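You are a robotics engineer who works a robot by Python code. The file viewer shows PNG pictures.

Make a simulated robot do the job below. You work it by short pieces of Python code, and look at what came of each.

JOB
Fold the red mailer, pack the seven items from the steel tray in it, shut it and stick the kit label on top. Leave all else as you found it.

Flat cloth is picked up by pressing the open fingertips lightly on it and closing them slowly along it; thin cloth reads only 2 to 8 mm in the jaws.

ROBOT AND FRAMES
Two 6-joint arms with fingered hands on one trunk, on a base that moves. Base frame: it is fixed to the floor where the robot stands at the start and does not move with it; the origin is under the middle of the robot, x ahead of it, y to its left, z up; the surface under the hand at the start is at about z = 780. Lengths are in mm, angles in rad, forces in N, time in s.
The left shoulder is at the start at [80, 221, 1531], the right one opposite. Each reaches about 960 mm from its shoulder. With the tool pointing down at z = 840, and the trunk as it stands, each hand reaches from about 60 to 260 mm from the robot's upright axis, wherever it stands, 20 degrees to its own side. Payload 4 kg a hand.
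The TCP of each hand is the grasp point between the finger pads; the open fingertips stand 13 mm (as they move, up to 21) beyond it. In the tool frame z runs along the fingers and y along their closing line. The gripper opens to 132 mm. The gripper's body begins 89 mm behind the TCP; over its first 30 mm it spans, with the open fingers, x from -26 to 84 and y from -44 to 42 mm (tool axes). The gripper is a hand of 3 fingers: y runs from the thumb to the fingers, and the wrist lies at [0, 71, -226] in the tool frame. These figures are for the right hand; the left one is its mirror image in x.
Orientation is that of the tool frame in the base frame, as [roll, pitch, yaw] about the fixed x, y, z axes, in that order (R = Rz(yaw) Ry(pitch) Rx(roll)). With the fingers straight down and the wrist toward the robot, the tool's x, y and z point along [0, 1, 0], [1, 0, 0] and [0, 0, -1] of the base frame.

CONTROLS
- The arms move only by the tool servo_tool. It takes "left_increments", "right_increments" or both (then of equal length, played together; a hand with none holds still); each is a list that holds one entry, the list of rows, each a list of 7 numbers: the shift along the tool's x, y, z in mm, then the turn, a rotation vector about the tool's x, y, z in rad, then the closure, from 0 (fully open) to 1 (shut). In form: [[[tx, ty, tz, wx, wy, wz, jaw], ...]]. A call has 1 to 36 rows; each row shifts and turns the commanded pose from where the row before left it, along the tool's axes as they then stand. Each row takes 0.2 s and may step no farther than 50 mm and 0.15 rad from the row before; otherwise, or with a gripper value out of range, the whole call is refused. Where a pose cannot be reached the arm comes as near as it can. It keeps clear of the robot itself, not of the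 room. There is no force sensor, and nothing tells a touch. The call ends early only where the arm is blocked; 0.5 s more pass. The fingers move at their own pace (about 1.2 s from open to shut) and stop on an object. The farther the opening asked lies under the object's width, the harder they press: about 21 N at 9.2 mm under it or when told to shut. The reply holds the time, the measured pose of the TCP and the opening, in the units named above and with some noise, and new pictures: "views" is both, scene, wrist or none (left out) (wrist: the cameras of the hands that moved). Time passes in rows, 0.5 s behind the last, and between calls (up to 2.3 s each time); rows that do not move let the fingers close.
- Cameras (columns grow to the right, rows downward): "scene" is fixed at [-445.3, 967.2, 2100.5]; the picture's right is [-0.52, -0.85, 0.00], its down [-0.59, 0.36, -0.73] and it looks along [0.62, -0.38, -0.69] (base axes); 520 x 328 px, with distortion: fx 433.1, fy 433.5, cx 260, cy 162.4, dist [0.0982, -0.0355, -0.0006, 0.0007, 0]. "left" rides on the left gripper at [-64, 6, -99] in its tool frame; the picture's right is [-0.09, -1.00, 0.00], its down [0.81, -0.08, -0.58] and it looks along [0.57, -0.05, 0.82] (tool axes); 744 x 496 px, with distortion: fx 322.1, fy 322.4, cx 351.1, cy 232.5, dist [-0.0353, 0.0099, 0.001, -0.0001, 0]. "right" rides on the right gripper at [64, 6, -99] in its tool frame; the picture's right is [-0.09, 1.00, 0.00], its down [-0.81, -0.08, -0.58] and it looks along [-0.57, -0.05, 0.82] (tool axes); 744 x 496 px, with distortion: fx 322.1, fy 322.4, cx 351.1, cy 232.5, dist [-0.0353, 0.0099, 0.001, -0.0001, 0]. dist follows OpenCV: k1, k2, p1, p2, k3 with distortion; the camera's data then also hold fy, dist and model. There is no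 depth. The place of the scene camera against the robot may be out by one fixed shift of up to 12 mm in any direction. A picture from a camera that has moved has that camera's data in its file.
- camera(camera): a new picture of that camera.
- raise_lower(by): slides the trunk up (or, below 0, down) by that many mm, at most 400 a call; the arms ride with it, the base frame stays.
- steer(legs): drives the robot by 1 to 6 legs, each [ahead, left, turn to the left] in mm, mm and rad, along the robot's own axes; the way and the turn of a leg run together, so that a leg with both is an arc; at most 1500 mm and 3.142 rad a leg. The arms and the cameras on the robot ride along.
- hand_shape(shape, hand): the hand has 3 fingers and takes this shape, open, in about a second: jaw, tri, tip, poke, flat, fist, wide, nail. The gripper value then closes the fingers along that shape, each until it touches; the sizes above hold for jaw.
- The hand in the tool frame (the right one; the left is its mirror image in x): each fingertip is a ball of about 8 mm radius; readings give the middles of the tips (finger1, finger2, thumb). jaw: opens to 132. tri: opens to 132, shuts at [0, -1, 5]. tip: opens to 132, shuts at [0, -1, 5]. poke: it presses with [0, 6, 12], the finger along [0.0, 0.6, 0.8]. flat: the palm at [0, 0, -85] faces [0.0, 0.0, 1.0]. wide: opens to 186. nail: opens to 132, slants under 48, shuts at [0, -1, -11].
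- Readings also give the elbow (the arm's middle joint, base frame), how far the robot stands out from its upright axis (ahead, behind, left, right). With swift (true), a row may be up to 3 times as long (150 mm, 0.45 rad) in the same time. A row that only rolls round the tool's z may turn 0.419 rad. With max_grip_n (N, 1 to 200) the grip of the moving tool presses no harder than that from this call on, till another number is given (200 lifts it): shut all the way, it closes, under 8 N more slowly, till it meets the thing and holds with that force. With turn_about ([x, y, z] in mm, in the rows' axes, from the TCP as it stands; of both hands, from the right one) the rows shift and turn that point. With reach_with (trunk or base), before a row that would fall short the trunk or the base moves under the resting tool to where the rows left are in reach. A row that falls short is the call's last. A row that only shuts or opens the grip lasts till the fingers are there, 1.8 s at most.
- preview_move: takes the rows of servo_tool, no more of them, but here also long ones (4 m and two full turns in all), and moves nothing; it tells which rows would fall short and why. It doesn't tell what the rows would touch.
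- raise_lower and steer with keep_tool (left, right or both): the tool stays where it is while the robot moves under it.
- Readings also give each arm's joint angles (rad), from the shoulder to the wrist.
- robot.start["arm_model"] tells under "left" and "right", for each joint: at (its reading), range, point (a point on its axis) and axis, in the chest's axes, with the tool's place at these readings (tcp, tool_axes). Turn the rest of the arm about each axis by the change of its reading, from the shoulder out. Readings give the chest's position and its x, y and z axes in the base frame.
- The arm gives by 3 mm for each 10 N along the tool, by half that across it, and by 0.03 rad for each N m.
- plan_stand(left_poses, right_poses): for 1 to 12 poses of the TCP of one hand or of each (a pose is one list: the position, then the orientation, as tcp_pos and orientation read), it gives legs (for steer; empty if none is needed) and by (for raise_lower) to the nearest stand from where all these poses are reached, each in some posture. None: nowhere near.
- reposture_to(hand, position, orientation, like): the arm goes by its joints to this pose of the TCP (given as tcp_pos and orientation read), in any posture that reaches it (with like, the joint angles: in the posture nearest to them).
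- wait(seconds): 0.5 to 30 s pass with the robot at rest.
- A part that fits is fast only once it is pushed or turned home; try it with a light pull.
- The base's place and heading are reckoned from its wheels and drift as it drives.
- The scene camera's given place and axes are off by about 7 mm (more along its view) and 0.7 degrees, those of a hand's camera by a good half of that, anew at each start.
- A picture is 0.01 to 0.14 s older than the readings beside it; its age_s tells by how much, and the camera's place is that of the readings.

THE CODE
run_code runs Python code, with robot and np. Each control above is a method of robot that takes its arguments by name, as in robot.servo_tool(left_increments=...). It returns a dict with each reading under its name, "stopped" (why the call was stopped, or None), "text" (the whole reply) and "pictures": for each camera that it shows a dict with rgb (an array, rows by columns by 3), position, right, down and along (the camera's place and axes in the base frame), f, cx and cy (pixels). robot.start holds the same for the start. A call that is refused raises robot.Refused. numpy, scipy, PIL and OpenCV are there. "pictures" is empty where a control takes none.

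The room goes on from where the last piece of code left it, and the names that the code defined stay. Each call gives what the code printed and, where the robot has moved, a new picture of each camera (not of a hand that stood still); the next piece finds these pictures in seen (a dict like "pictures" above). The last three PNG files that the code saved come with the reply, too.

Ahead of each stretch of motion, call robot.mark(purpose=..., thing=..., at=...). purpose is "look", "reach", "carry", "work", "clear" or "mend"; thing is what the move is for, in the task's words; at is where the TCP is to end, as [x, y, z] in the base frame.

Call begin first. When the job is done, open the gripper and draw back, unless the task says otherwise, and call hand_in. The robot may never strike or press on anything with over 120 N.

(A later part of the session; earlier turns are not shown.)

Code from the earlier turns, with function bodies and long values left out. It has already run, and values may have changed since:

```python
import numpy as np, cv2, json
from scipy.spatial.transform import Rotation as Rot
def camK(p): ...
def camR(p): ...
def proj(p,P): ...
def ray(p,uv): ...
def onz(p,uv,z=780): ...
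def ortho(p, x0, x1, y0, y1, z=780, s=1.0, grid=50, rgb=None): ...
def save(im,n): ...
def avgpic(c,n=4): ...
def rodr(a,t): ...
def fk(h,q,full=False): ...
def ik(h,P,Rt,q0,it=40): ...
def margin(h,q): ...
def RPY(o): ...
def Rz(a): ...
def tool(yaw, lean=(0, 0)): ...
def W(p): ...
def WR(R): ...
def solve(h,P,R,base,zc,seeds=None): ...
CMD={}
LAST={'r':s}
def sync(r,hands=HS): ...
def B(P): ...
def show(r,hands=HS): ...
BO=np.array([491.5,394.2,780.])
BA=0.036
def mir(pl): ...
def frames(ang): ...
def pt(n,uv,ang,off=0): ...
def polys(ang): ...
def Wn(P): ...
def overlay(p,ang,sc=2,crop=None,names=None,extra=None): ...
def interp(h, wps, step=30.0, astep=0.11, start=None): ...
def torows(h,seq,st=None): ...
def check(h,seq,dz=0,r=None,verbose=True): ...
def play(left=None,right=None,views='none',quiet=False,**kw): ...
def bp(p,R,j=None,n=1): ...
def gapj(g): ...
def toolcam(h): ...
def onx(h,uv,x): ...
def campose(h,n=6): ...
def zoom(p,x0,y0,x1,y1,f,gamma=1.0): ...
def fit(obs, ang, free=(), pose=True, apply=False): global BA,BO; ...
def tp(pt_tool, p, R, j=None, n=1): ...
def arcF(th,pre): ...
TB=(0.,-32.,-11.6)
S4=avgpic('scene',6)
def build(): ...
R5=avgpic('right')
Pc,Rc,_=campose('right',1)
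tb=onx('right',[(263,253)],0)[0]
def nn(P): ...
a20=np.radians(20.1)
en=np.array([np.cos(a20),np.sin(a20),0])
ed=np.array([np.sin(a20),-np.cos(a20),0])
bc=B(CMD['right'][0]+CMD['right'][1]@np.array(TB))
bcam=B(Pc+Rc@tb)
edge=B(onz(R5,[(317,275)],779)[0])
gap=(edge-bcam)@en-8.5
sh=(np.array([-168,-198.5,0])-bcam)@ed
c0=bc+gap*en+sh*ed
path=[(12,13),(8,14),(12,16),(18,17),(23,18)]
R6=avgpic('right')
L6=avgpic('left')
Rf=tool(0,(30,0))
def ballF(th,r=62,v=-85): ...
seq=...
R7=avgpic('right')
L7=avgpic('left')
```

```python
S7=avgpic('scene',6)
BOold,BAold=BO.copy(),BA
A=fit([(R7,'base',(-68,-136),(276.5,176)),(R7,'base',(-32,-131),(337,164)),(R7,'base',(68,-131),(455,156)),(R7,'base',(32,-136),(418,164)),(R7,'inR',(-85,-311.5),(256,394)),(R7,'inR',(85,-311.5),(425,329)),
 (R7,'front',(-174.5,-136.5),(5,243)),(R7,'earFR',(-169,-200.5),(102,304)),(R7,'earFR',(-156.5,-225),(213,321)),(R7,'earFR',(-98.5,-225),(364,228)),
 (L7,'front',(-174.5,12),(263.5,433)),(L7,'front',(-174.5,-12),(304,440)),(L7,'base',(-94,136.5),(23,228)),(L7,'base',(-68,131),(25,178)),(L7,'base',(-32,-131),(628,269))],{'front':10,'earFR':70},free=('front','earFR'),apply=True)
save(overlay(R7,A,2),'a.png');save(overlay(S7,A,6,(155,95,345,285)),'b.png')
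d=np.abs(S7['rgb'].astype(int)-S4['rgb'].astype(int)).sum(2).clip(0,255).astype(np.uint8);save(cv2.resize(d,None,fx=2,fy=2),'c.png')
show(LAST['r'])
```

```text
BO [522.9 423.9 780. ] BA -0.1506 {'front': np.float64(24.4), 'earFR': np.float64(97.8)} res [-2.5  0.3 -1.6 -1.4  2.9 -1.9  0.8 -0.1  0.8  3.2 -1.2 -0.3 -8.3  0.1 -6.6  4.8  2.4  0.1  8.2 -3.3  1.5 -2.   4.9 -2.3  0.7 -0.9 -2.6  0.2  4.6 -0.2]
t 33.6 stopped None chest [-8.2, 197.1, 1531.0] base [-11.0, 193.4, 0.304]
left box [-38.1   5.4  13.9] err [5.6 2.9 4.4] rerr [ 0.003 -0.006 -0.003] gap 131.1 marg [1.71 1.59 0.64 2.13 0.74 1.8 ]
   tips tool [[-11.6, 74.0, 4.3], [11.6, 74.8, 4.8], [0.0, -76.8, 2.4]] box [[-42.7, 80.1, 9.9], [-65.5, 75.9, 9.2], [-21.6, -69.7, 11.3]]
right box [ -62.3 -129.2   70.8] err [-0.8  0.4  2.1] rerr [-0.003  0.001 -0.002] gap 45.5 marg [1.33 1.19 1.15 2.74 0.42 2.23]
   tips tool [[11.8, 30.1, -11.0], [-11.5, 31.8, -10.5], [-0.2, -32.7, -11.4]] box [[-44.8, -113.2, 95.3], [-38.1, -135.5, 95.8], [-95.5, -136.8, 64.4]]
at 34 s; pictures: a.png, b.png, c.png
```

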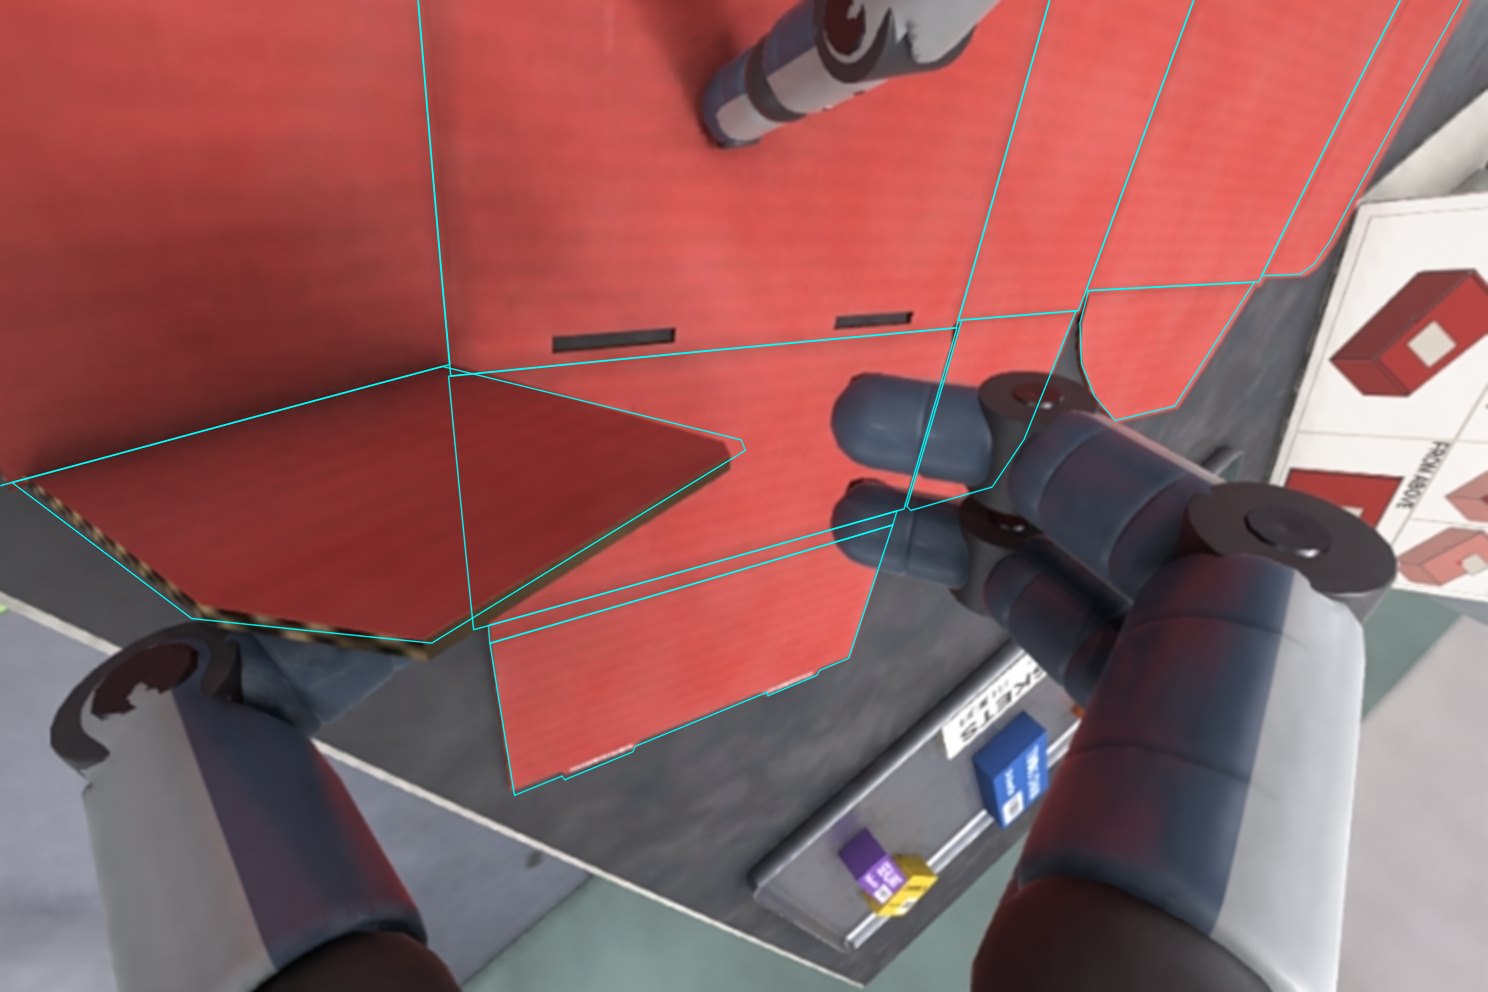

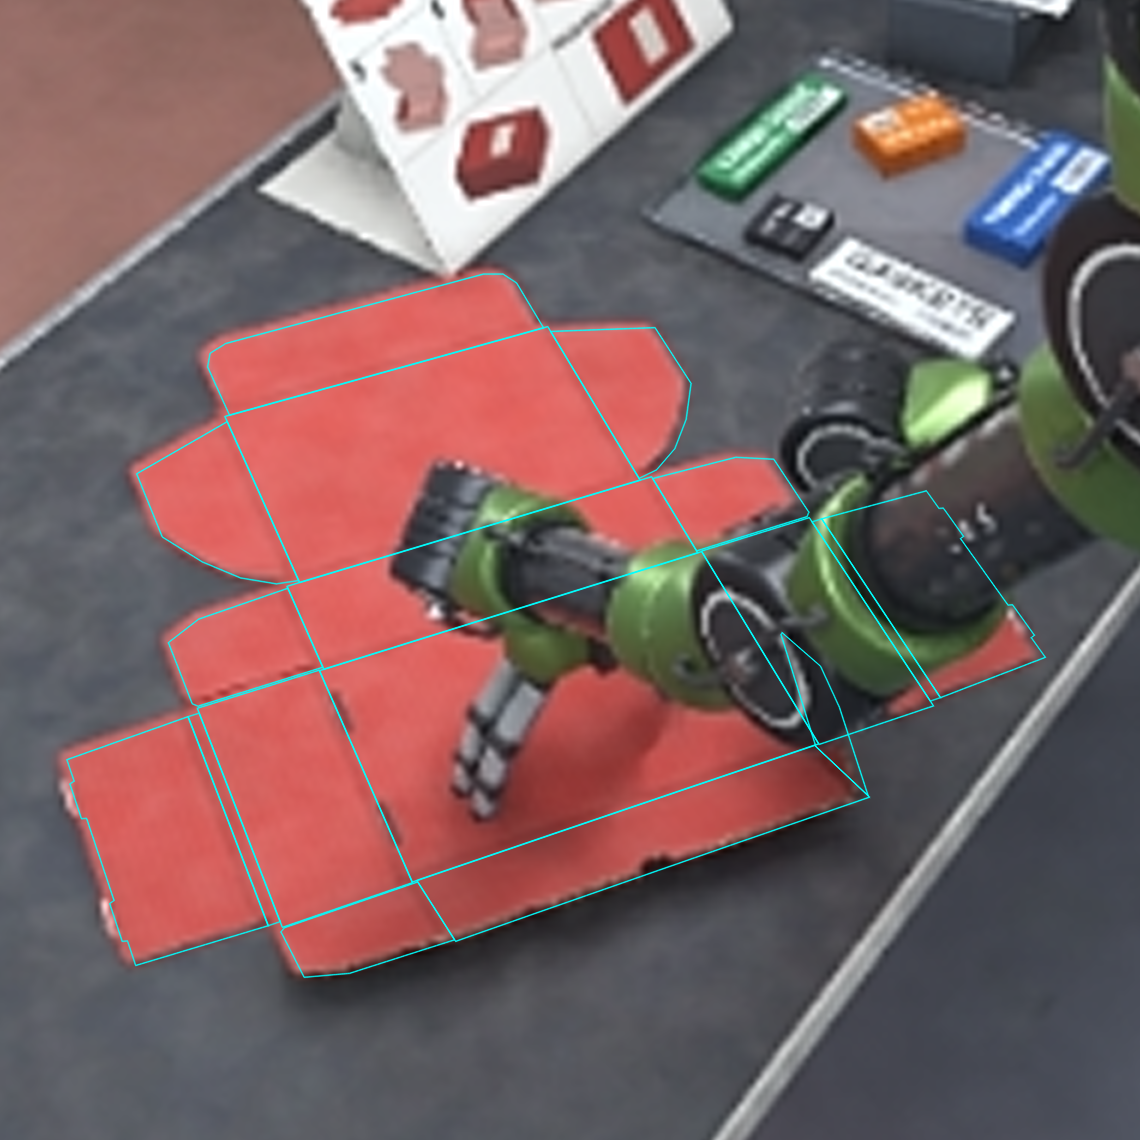

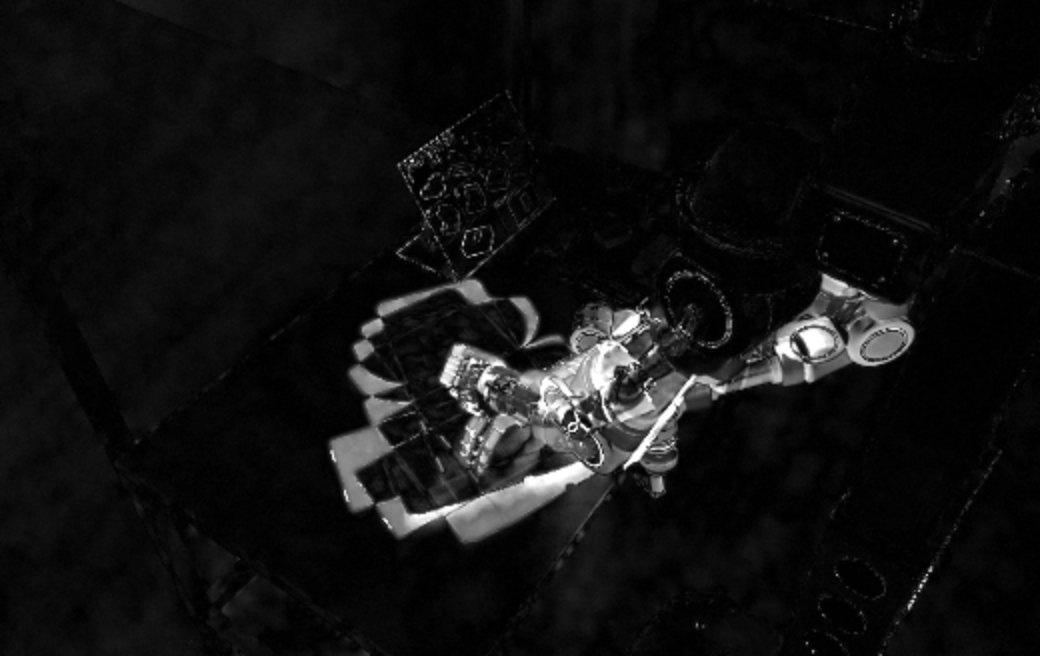

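```python
def cur(h): return B(CMD[h][0]),Rz(-BA)@CMD[h][1]
Rf=tool(0,(30,0))
robot.mark(purpose='mend',thing='red mailer front wall',at=W((-190,-60,30)).tolist())
Lb,LR=cur('left')
RL=tool(90,(10,-1))
sl=interp('left',[bp(Lb+[0,0,14],LR,0,2),bp((15,5,24),RL,0,4),bp((15,5,4.5),RL,0,4)])
sr=interp('right',[tp(TB,(-112,-182,66),tool(10,(30,4)),None,3),tp(TB,(-185,-190,58),tool(5,(30,2)),None,3),tp(TB,(-230,-155,45),Rf,None,2),tp(TB,(-230,-95,34),Rf,None,2),tp(TB,(-222,-65,26),Rf,None,2)])
check('right',sr);check('left',sl)
r=play(sl,sr)
R8=avgpic('right');L8=avgpic('left');S8=avgpic('scene')
save(overlay(R8,A,2),'a.png');save(overlay(L8,A,2),'b.png')
```

```text
right rows 13 min margin 0.40 at 2 end 0.65 q [-0.91  0.15  0.    1.17  0.18 -1.36  1.32]
left rows 10 min margin -0.56 at 8 end -0.10 q [-0.16  0.71  0.    0.14  0.82 -1.11  0.74]
t 35.9 stopped None chest [-6.8, 197.8, 1530.0] base [-11.1, 193.4, 0.304]
left box [13.   6.9 21.2] err [-2.   1.9 16.7] rerr [0.001 0.003 0.004] gap 131.8 marg [1.71 1.46 0.15 2.04 0.87 2.24]
   tips tool [[-11.6, 74.0, 4.3], [12.0, 73.3, 6.3], [0.0, -74.9, 5.0]] box [[25.0, 80.9, 17.7], [2.0, 80.1, 11.7], [14.1, -68.0, 17.6]]
right box [-172.7 -171.3   59.2] err [  15.8 -106.3   27.2] rerr [-0.005 -0.001  0.043] gap 45.4 marg [1.07 0.99 0.96 2.7  0.5  1.81]
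   tips tool [[11.8, 30.1, -11.0], [-11.5, 31.8, -10.5], [-0.2, -32.7, -11.4]] box [[-152.7, -158.5, 83.8], [-149.9, -181.7, 84.3], [-206.6, -173.0, 52.7]]
at 36 s; pictures: scene, right, left, a.png, b.png
```

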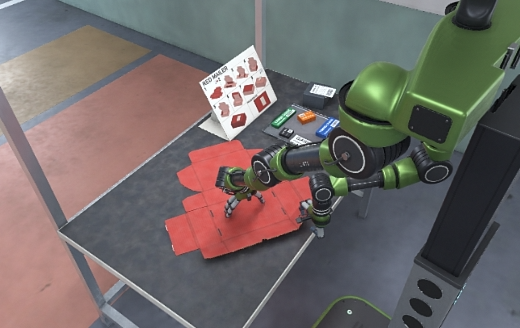

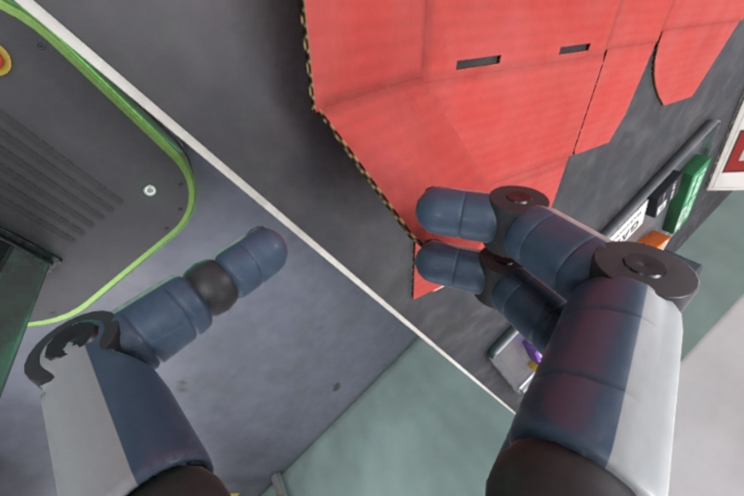

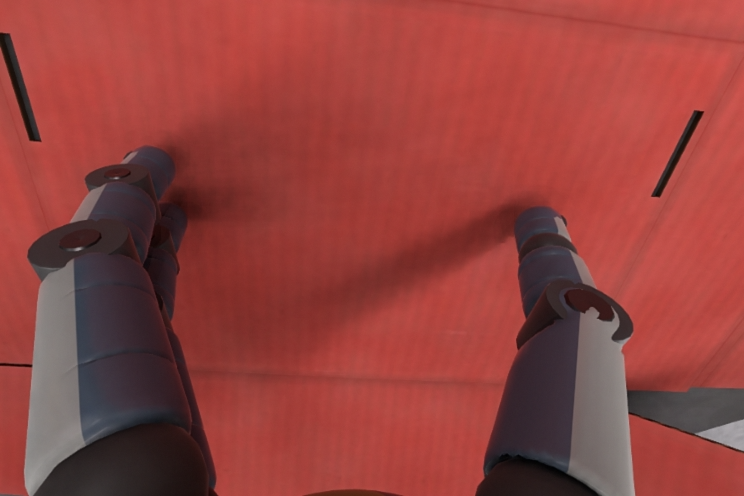

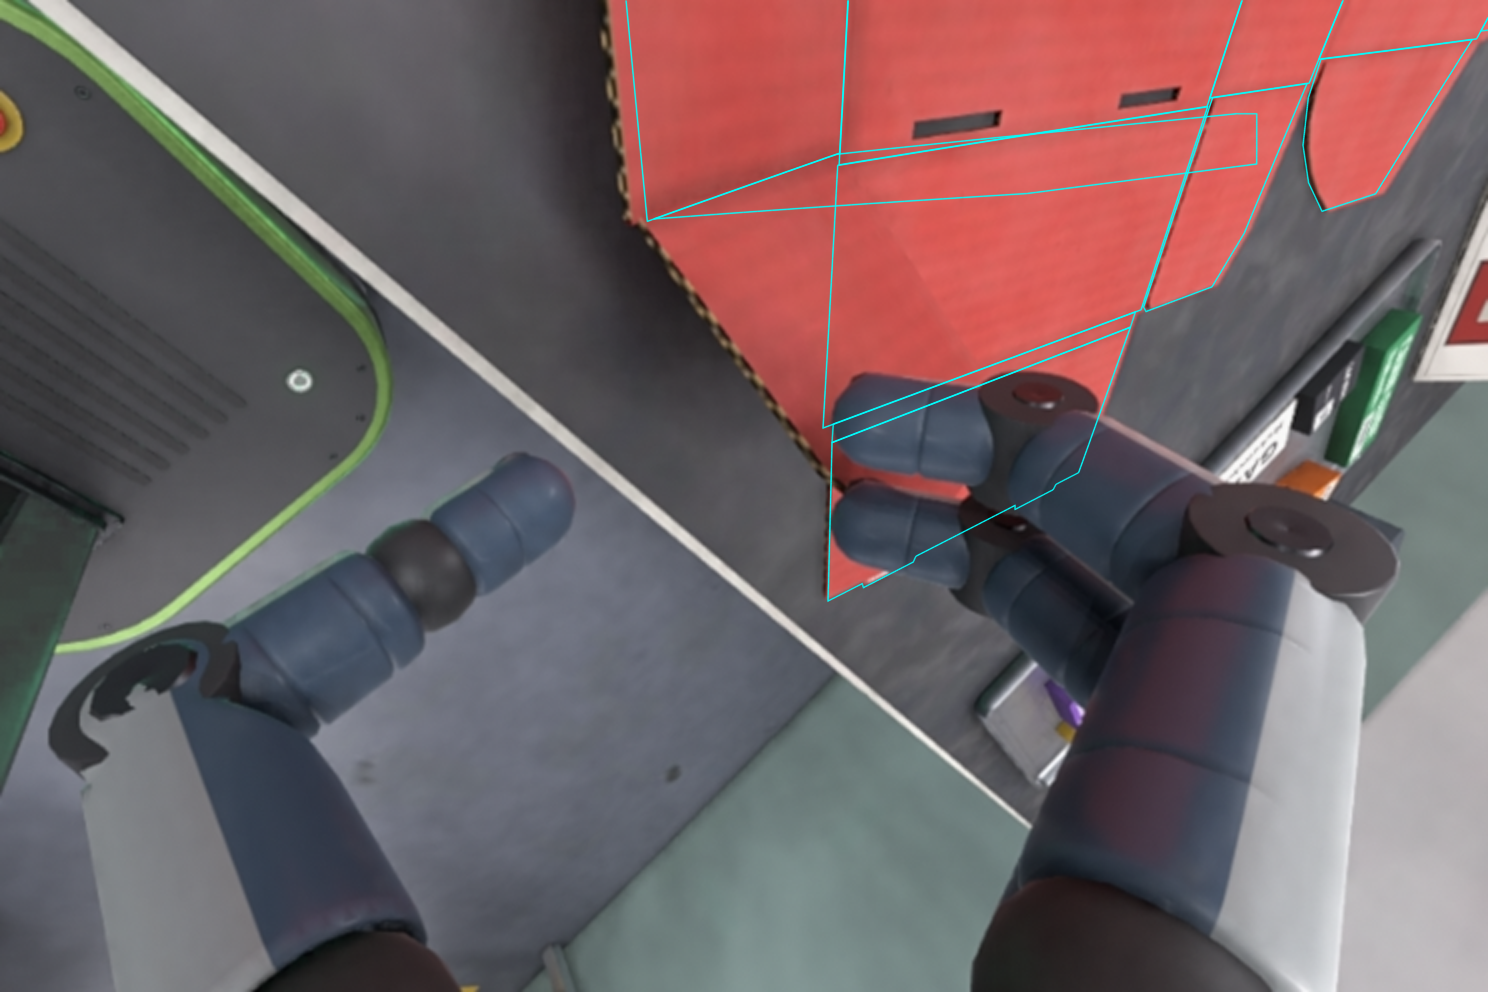

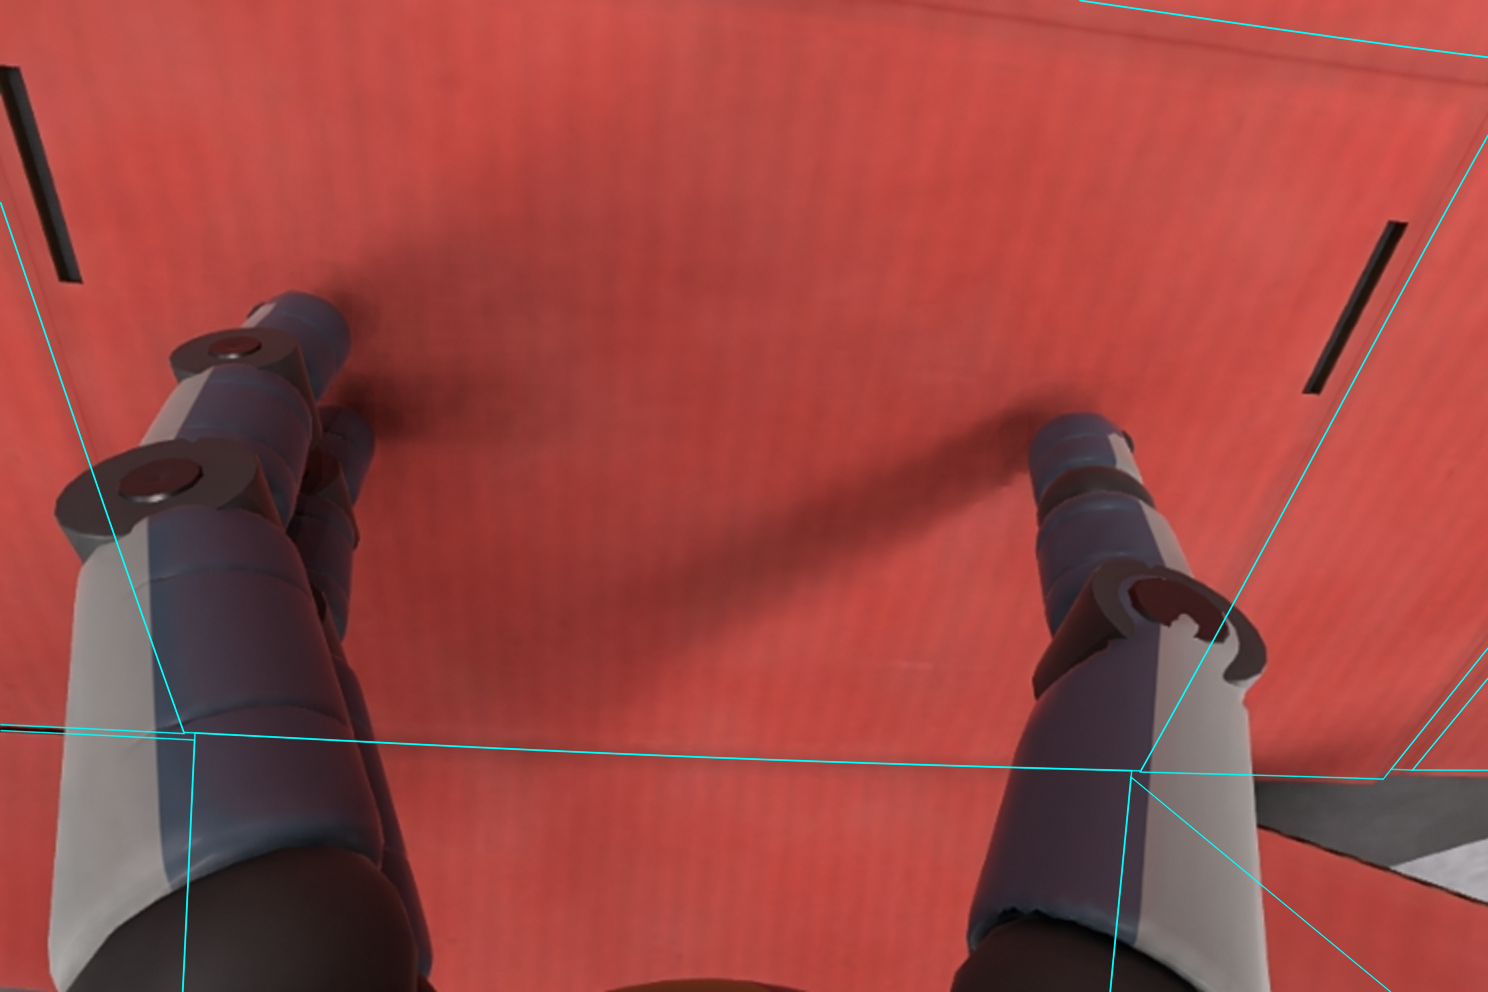

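```python
print(LAST['r']['text'][:600])
sync(LAST['r'])
A=fit([(R8,'front',(-174.5,-136.5),(315.5,111)),(R8,'earFR',(-169,-200.5),(418,240)),(R8,'earFR',(-95,-180),(465,150)),(R8,'base',(-68,-136),(456.5,69)),(R8,'base',(-32,-131),(500,55.5))][:2]+[(R8,'base',(-68,-136),(456.5,69)),(R8,'base',(-32,-131),(500,55.5)),(R8,'base',(68,-131),(590,44)),(R8,'inR',(-85,-311.5),(414,299))],{'front':20,'earFR':40},free=('front','earFR'))
save(overlay(R8,A,3,(270,0,650,330)),'a.png');save(overlay(S8,A,6,(155,115,345,285)),'b.png');save(overlay(L8,A,3,(444,296,744,496)),'c.png')
```

```text
time_s: 35.9
left_tcp_pos: [536.8, 428.8, 801.2]
left_orientation: [-3.124, 0.171, 2.997]
left_finger_gap: 131.8
left_shape: jaw
left_fingertips: [[-11.6, 74.0, 4.3], [12.0, 73.3, 6.3], [0.0, -74.9, 5.0]]
left_joint angles: [-0.159, 0.709, 0.0, 0.18, 0.82, -1.136, 0.759]
left_elbow: [271.8, 469.7, 1269.2]
left hand out of reach, approached as far as the arm can: row 7 (row 7: the arm is stretched; short by 6.0 mm and 0.0 rad)
right_tcp_pos: [326.5, 280.4, 839.2]
right_orientation: [2.616, 0.005, 1.463]
right_finger_gap: 45.4
right_shape: nail
right_fingertips: [[11.8, 30.1, -11.0], [-11.5, 31.
BO [524.3 423.  780. ] BA -0.1487 {'front': np.float64(20.2), 'earFR': np.float64(44.1)} res [ 0.4 -0.5 -0.2 -0.4 -1.   2.1 -0.6  0.1  0.1 -0.6  1.4  0.7]
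at 36 s; pictures: a.png, b.png, c.png
```

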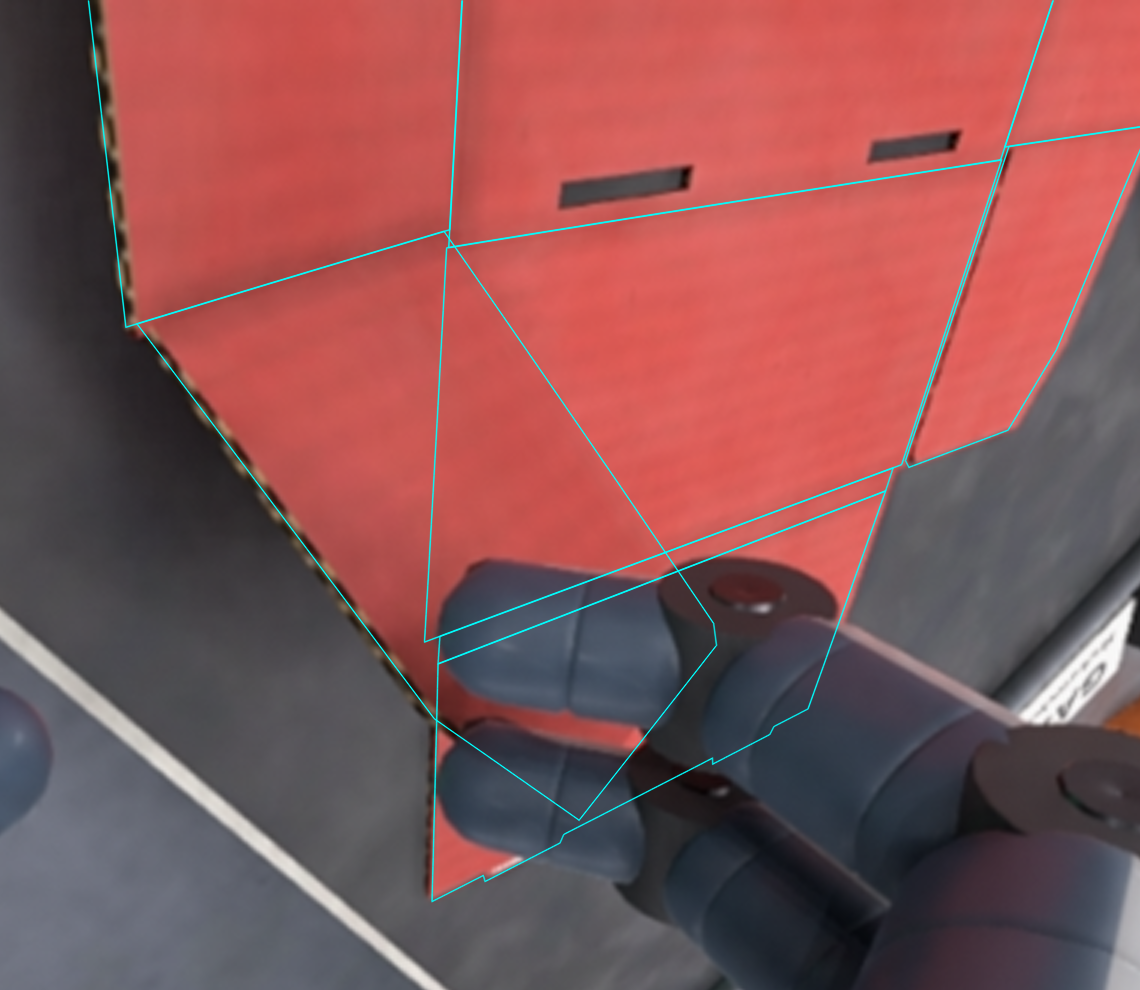

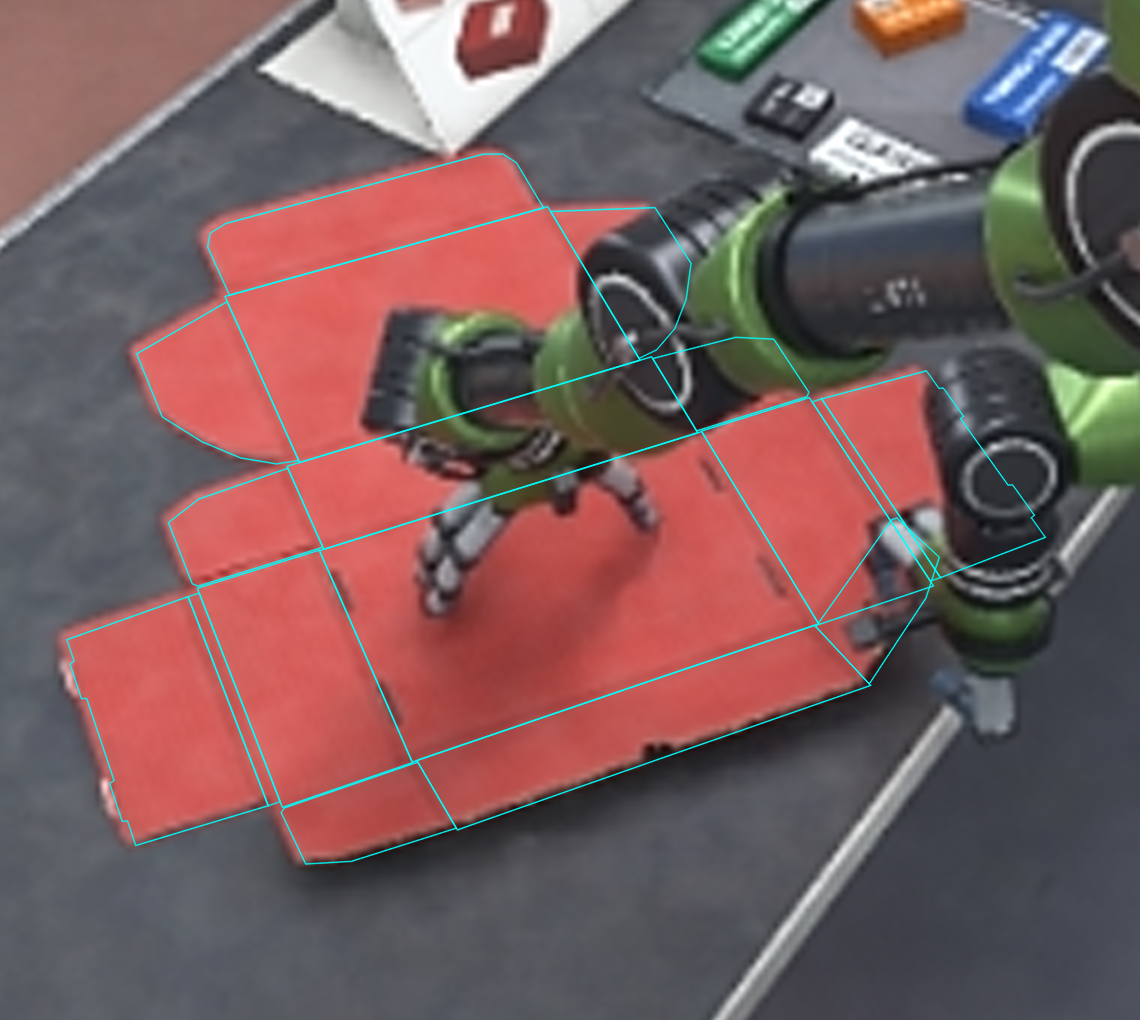

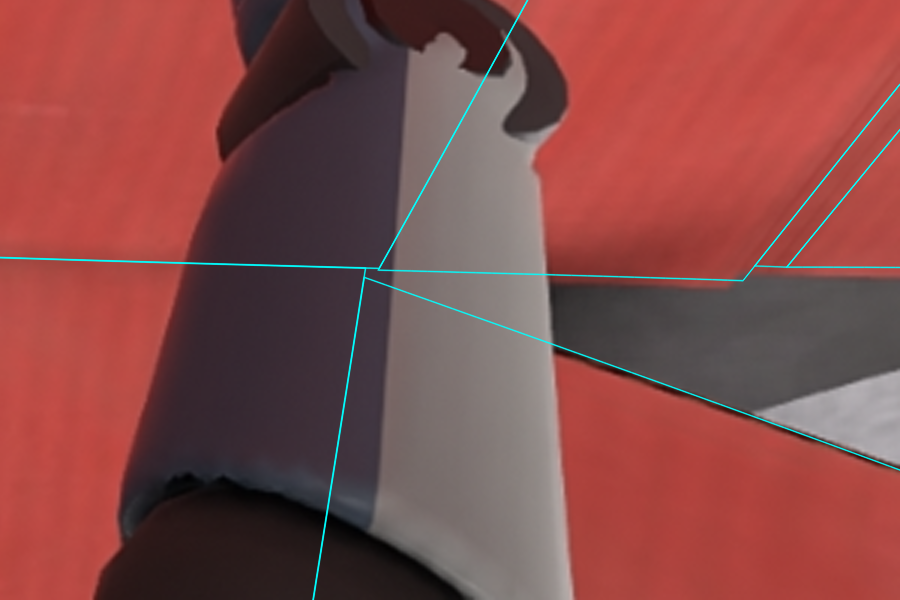

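```python
_play=play
def play(left=None,right=None,force=False,**kw):
    for h,sq in(('left',left),('right',right)):
        if sq:
            m=check(h,sq)
            if m.min()<0.03 and not force: raise RuntimeError('reach: '+h+str(m.round(2)))
    r=_play(left,right,**kw)
    bad=[l for l in r['text'].split('\n') if any(w in l for w in('out of reach','short','blocked','clear of'))]
    if bad: print('!!!',bad);sync(r);raise RuntimeError('fell short')
    return r
BO=np.array([523.6,423.5,780.]);BA=-0.149
robot.mark(purpose='reach',thing='red mailer front wall',at=W((-185,-65,25)).tolist())
r=robot.raise_lower(by=-65,keep_tool='both');sync(r);show(r)
sl=interp('left',[bp((15,5,19),RL,0,3),bp((15,5,4.5),RL,0,4)])
sr=interp('right',[tp(TB,(-232,-160,48),Rf,None,2),tp(TB,(-232,-100,32),Rf,None,3),tp(TB,(-215,-65,18),Rf,None,2)])
r=play(sl,sr)
R8=avgpic('right');L8=avgpic('left');S8=avgpic('scene')
save(overlay(R8,A,2),'a.png');save(overlay(L8,A,2),'b.png')
```

```text
t 36.7 stopped None chest [-7.1, 198.3, 1525.3] base [-11.1, 193.4, 0.304]
left box [15.1  8.1 22.9] err [0. 0. 0.] rerr [0. 0. 0.] gap 131.8 marg [ 1.71  1.38 -0.    2.01  0.92  2.31]
   tips tool [[-11.6, 74.0, 4.3], [12.0, 73.3, 6.3], [0.0, -74.9, 5.0]] box [[27.0, 82.1, 19.5], [4.1, 81.3, 13.5], [16.1, -66.8, 19.1]]
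right box [-173.5 -170.6   59.4] err [0. 0. 0.] rerr [0. 0. 0.] gap 45.4 marg [1.07 0.98 0.95 2.7  0.49 1.81]
   tips tool [[11.8, 30.1, -11.0], [-11.5, 31.8, -10.5], [-0.2, -32.7, -11.4]] box [[-153.4, -157.9, 83.9], [-150.8, -181.1, 84.5], [-207.5, -172.2, 52.9]]
left rows 7 min margin -0.08 at 5 end -0.05 q [-0.16  0.88  0.    0.03  0.89 -0.98  0.6 ]
Traceback (most recent call last):
  File "code31", line 17, in <module>
    r=play(sl,sr)
  File "code31", line 7, in play
    if m.min()<0.03 and not force: raise RuntimeError('reach: '+h+str(m.round(2)))
                                   ^^^^^^^^^^^^^^^^^^^^^^^^^^^^^^^^^^^^^^^^^^^^^^^
RuntimeError: reach: left[-0.01 -0.01 -0.01 -0.03 -0.06 -0.08 -0.05]
at 37 s; pictures: scene
```

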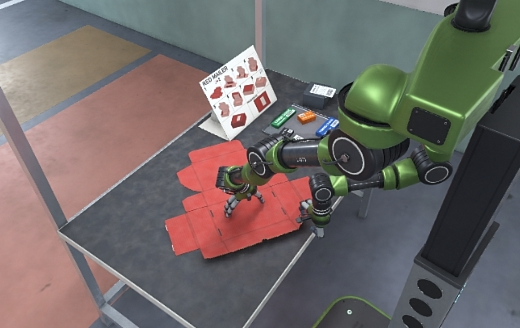

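```python
print(LAST['r']['text'])
```

```text
time_s: 36.7
left_tcp_pos: [539.7, 429.3, 802.9]
left_orientation: [-3.126, 0.173, 2.998]
left_finger_gap: 131.8
left_shape: jaw
left_fingertips: [[-11.6, 74.0, 4.3], [12.0, 73.3, 6.3], [0.0, -74.9, 5.0]]
left_joint angles: [-0.159, 0.785, 0.0, 0.03, 0.848, -1.086, 0.696]
left_elbow: [289.1, 473.0, 1286.0]
left hand out of reach, approached as far as the arm can: row 1
right_tcp_pos: [326.7, 280.5, 839.4]
right_orientation: [2.618, 0.005, 1.462]
right_finger_gap: 45.4
right_shape: nail
right_fingertips: [[11.8, 30.1, -11.0], [-11.5, 31.8, -10.5], [-0.2, -32.7, -11.4]]
right_joint angles: [-0.796, -0.168, 0.0, 1.62, 0.159, -1.517, 1.194]
right_elbow: [119.5, -9.6, 1150.8]
trunk travel left (down, up): [-778.0, 62.0]
robot x, y, heading: [-11.1, 193.4, 0.304]
stands out: [662.0, 290.0, 303.0, 322.0]
chest position: [-7.1, 198.3, 1525.3]
chest axes: [[0.9541, 0.2995, -0.0025], [-0.2995, 0.9541, 0.0001], [0.0024, 0.0007, 1.0]]
at 37 s; pictures: none, as the robot has not moved
```

```python
sl=interp('left',[bp((15,5,88),RL,0,6)])
sr=interp('right',[tp(TB,(-222,-150,75),Rf,None,2),tp(TB,(-212,-65,88),Rf,None,4)])
r=play(sl,sr,force=True)
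R8=avgpic('right');L8=avgpic('left');S8=avgpic('scene')
save(overlay(R8,A,2),'a.png');save(overlay(L8,A,2),'b.png')
```

```text
left rows 6 min margin -4.13 at 3 end -3.50 q [-0.06  2.16  0.    0.03  1.22 -1.97 -3.  ]
right rows 6 min margin 0.43 at 4 end 0.43 q [-0.88  0.1   0.    1.44  0.17 -1.57  1.33]
t 37.9 stopped None chest [-7.6, 198.4, 1525.3] base [-11.1, 193.4, 0.304]
left box [14.7  7.3 23.7] err [ -0.3   2.3 -64.3] rerr [0.003 0.003 0.002] gap 131.8 marg [ 1.71  1.37 -0.01  2.01  0.92  2.31]
   tips tool [[-11.6, 74.0, 4.3], [12.0, 73.3, 6.3], [0.0, -74.9, 5.0]] box [[26.8, 81.2, 20.3], [3.9, 80.4, 14.3], [15.6, -67.7, 19.9]]
right box [-182.8 -160.7   69.9] err [ -4.3 -95.7 -24.1] rerr [-0.004  0.002  0.024] gap 45.4 marg [1.04 1.   0.93 2.7  0.46 1.75]
   tips tool [[11.8, 30.1, -11.0], [-11.5, 31.8, -10.5], [-0.2, -32.7, -11.4]] box [[-162.5, -148.3, 94.4], [-160.2, -171.6, 94.9], [-216.8, -161.8, 63.5]]
!!! ['left hand out of reach, approached as far as the arm can: row 1 (row 1: joint 3 at its end (1 is at the shoulder); short by 9.0 mm and 0.0 rad)']
Traceback (most recent call last):
  File "code33", line 4, in <module>
    r=play(sl,sr,force=True)
  File "code31", line 10, in play
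    if bad: print('!!!',bad);sync(r);raise RuntimeError('fell short')
                                     ^^^^^^^^^^^^^^^^^^^^^^^^^^^^^^^^
RuntimeError: fell short
at 38 s; pictures: scene, right
```

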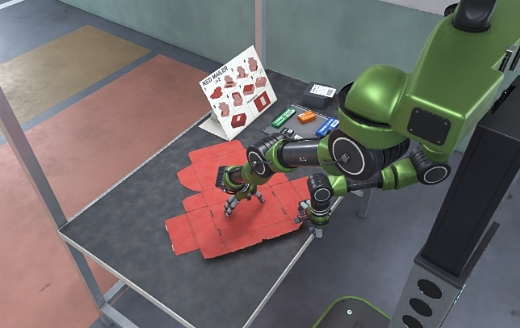

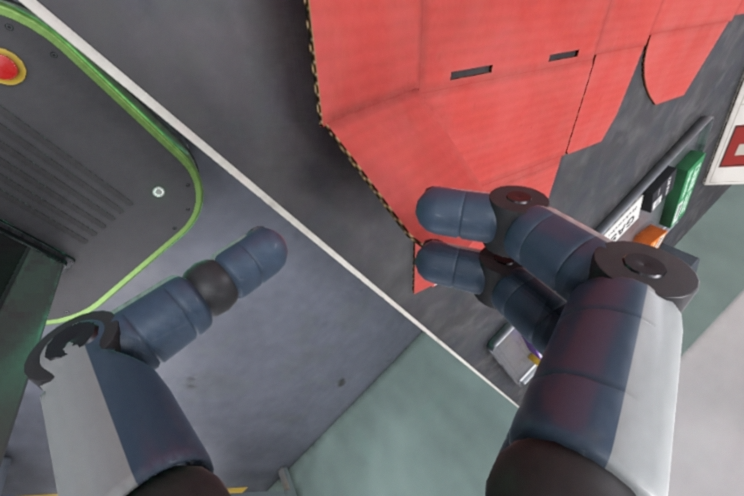

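```python
r=LAST['r'];C=np.array(r['chest axes']).T;c=np.array(r['chest position'])
q0=np.array(r['left_joint angles']);Pt,Rt=W((15,5,88)),WR(RL)
q1,e=ik('left',C.T@(Pt-c),C.T@Rt,[-0.16,0.4,0,0.8,0.75,-1.3,1.0]);print(q1,e)
for f in np.linspace(0,1,9):
    P,R=fk('left',q0+f*(q1-q0));print(round(f,2),B(C@P+c).round(1))
```

```text
[-0.161  0.442  0.     0.9    0.734 -1.464  1.087] 0.0005110042939598803
0.0 [11.9  6.2 26. ]
0.12 [19.   5.9 29.5]
0.25 [24.1  5.7 34.3]
0.38 [27.3  5.5 40.4]
0.5 [28.6  5.3 47.7]
0.62 [28.   5.2 56.2]
0.75 [25.5  5.1 65.8]
0.88 [21.1  5.1 76.4]
1.0 [15.   5.1 88. ]
at 38 s; pictures: none, as the robot has not moved
```

```python
robot.mark(purpose='mend',thing='red mailer',at=Pt.tolist())
r=robot.reposture_to(hand='left',position=Pt.tolist(),orientation=Rot.from_matrix(Rt).as_euler('xyz').tolist(),like=q1.tolist());sync(r);show(r,['left'])
robot.mark(purpose='reach',thing='red mailer front wall',at=W((-180,-65,25)).tolist())
sr=interp('right',[tp(TB,(-220,-125,80),Rf,None,2),tp(TB,(-212,-65,88),Rf,None,3)])
r=play(None,sr)
R8=avgpic('right');L8=avgpic('left');S8=avgpic('scene')
save(overlay(R8,A,2),'a.png');save(overlay(L8,A,2),'b.png')
```

```text
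t 40.2 stopped None chest [-7.4, 198.1, 1524.4] base [-11.1, 193.4, 0.304]
left box [14.8  5.  88.3] err [0. 0. 0.] rerr [0. 0. 0.] gap 131.8 marg [1.71 1.57 0.91 2.13 0.53 1.91]
   tips tool [[-11.6, 74.0, 4.3], [12.0, 73.3, 6.3], [0.0, -74.9, 5.0]] box [[27.3, 78.8, 84.5], [4.5, 78.1, 78.4], [15.4, -70.0, 85.0]]
right rows 5 min margin 0.43 at 2 end 0.43 q [-0.88  0.1   0.    1.44  0.17 -1.58  1.33]
t 42.3 stopped None chest [-8.1, 198.6, 1525.4] base [-11.1, 193.4, 0.304]
right box [-175.6  -66.1   94. ] err [ 2.9 -1.1  0. ] rerr [ 0.001 -0.004 -0.001] gap 45.4 marg [0.98 1.24 1.11 2.7  0.43 1.67]
   tips tool [[11.8, 30.1, -11.0], [-11.5, 31.8, -10.5], [-0.2, -32.7, -11.4]] box [[-155.2, -54.4, 118.7], [-153.5, -77.7, 119.1], [-209.6, -66.3, 87.4]]
at 42 s; pictures: scene, right, left, a.png, b.png
```

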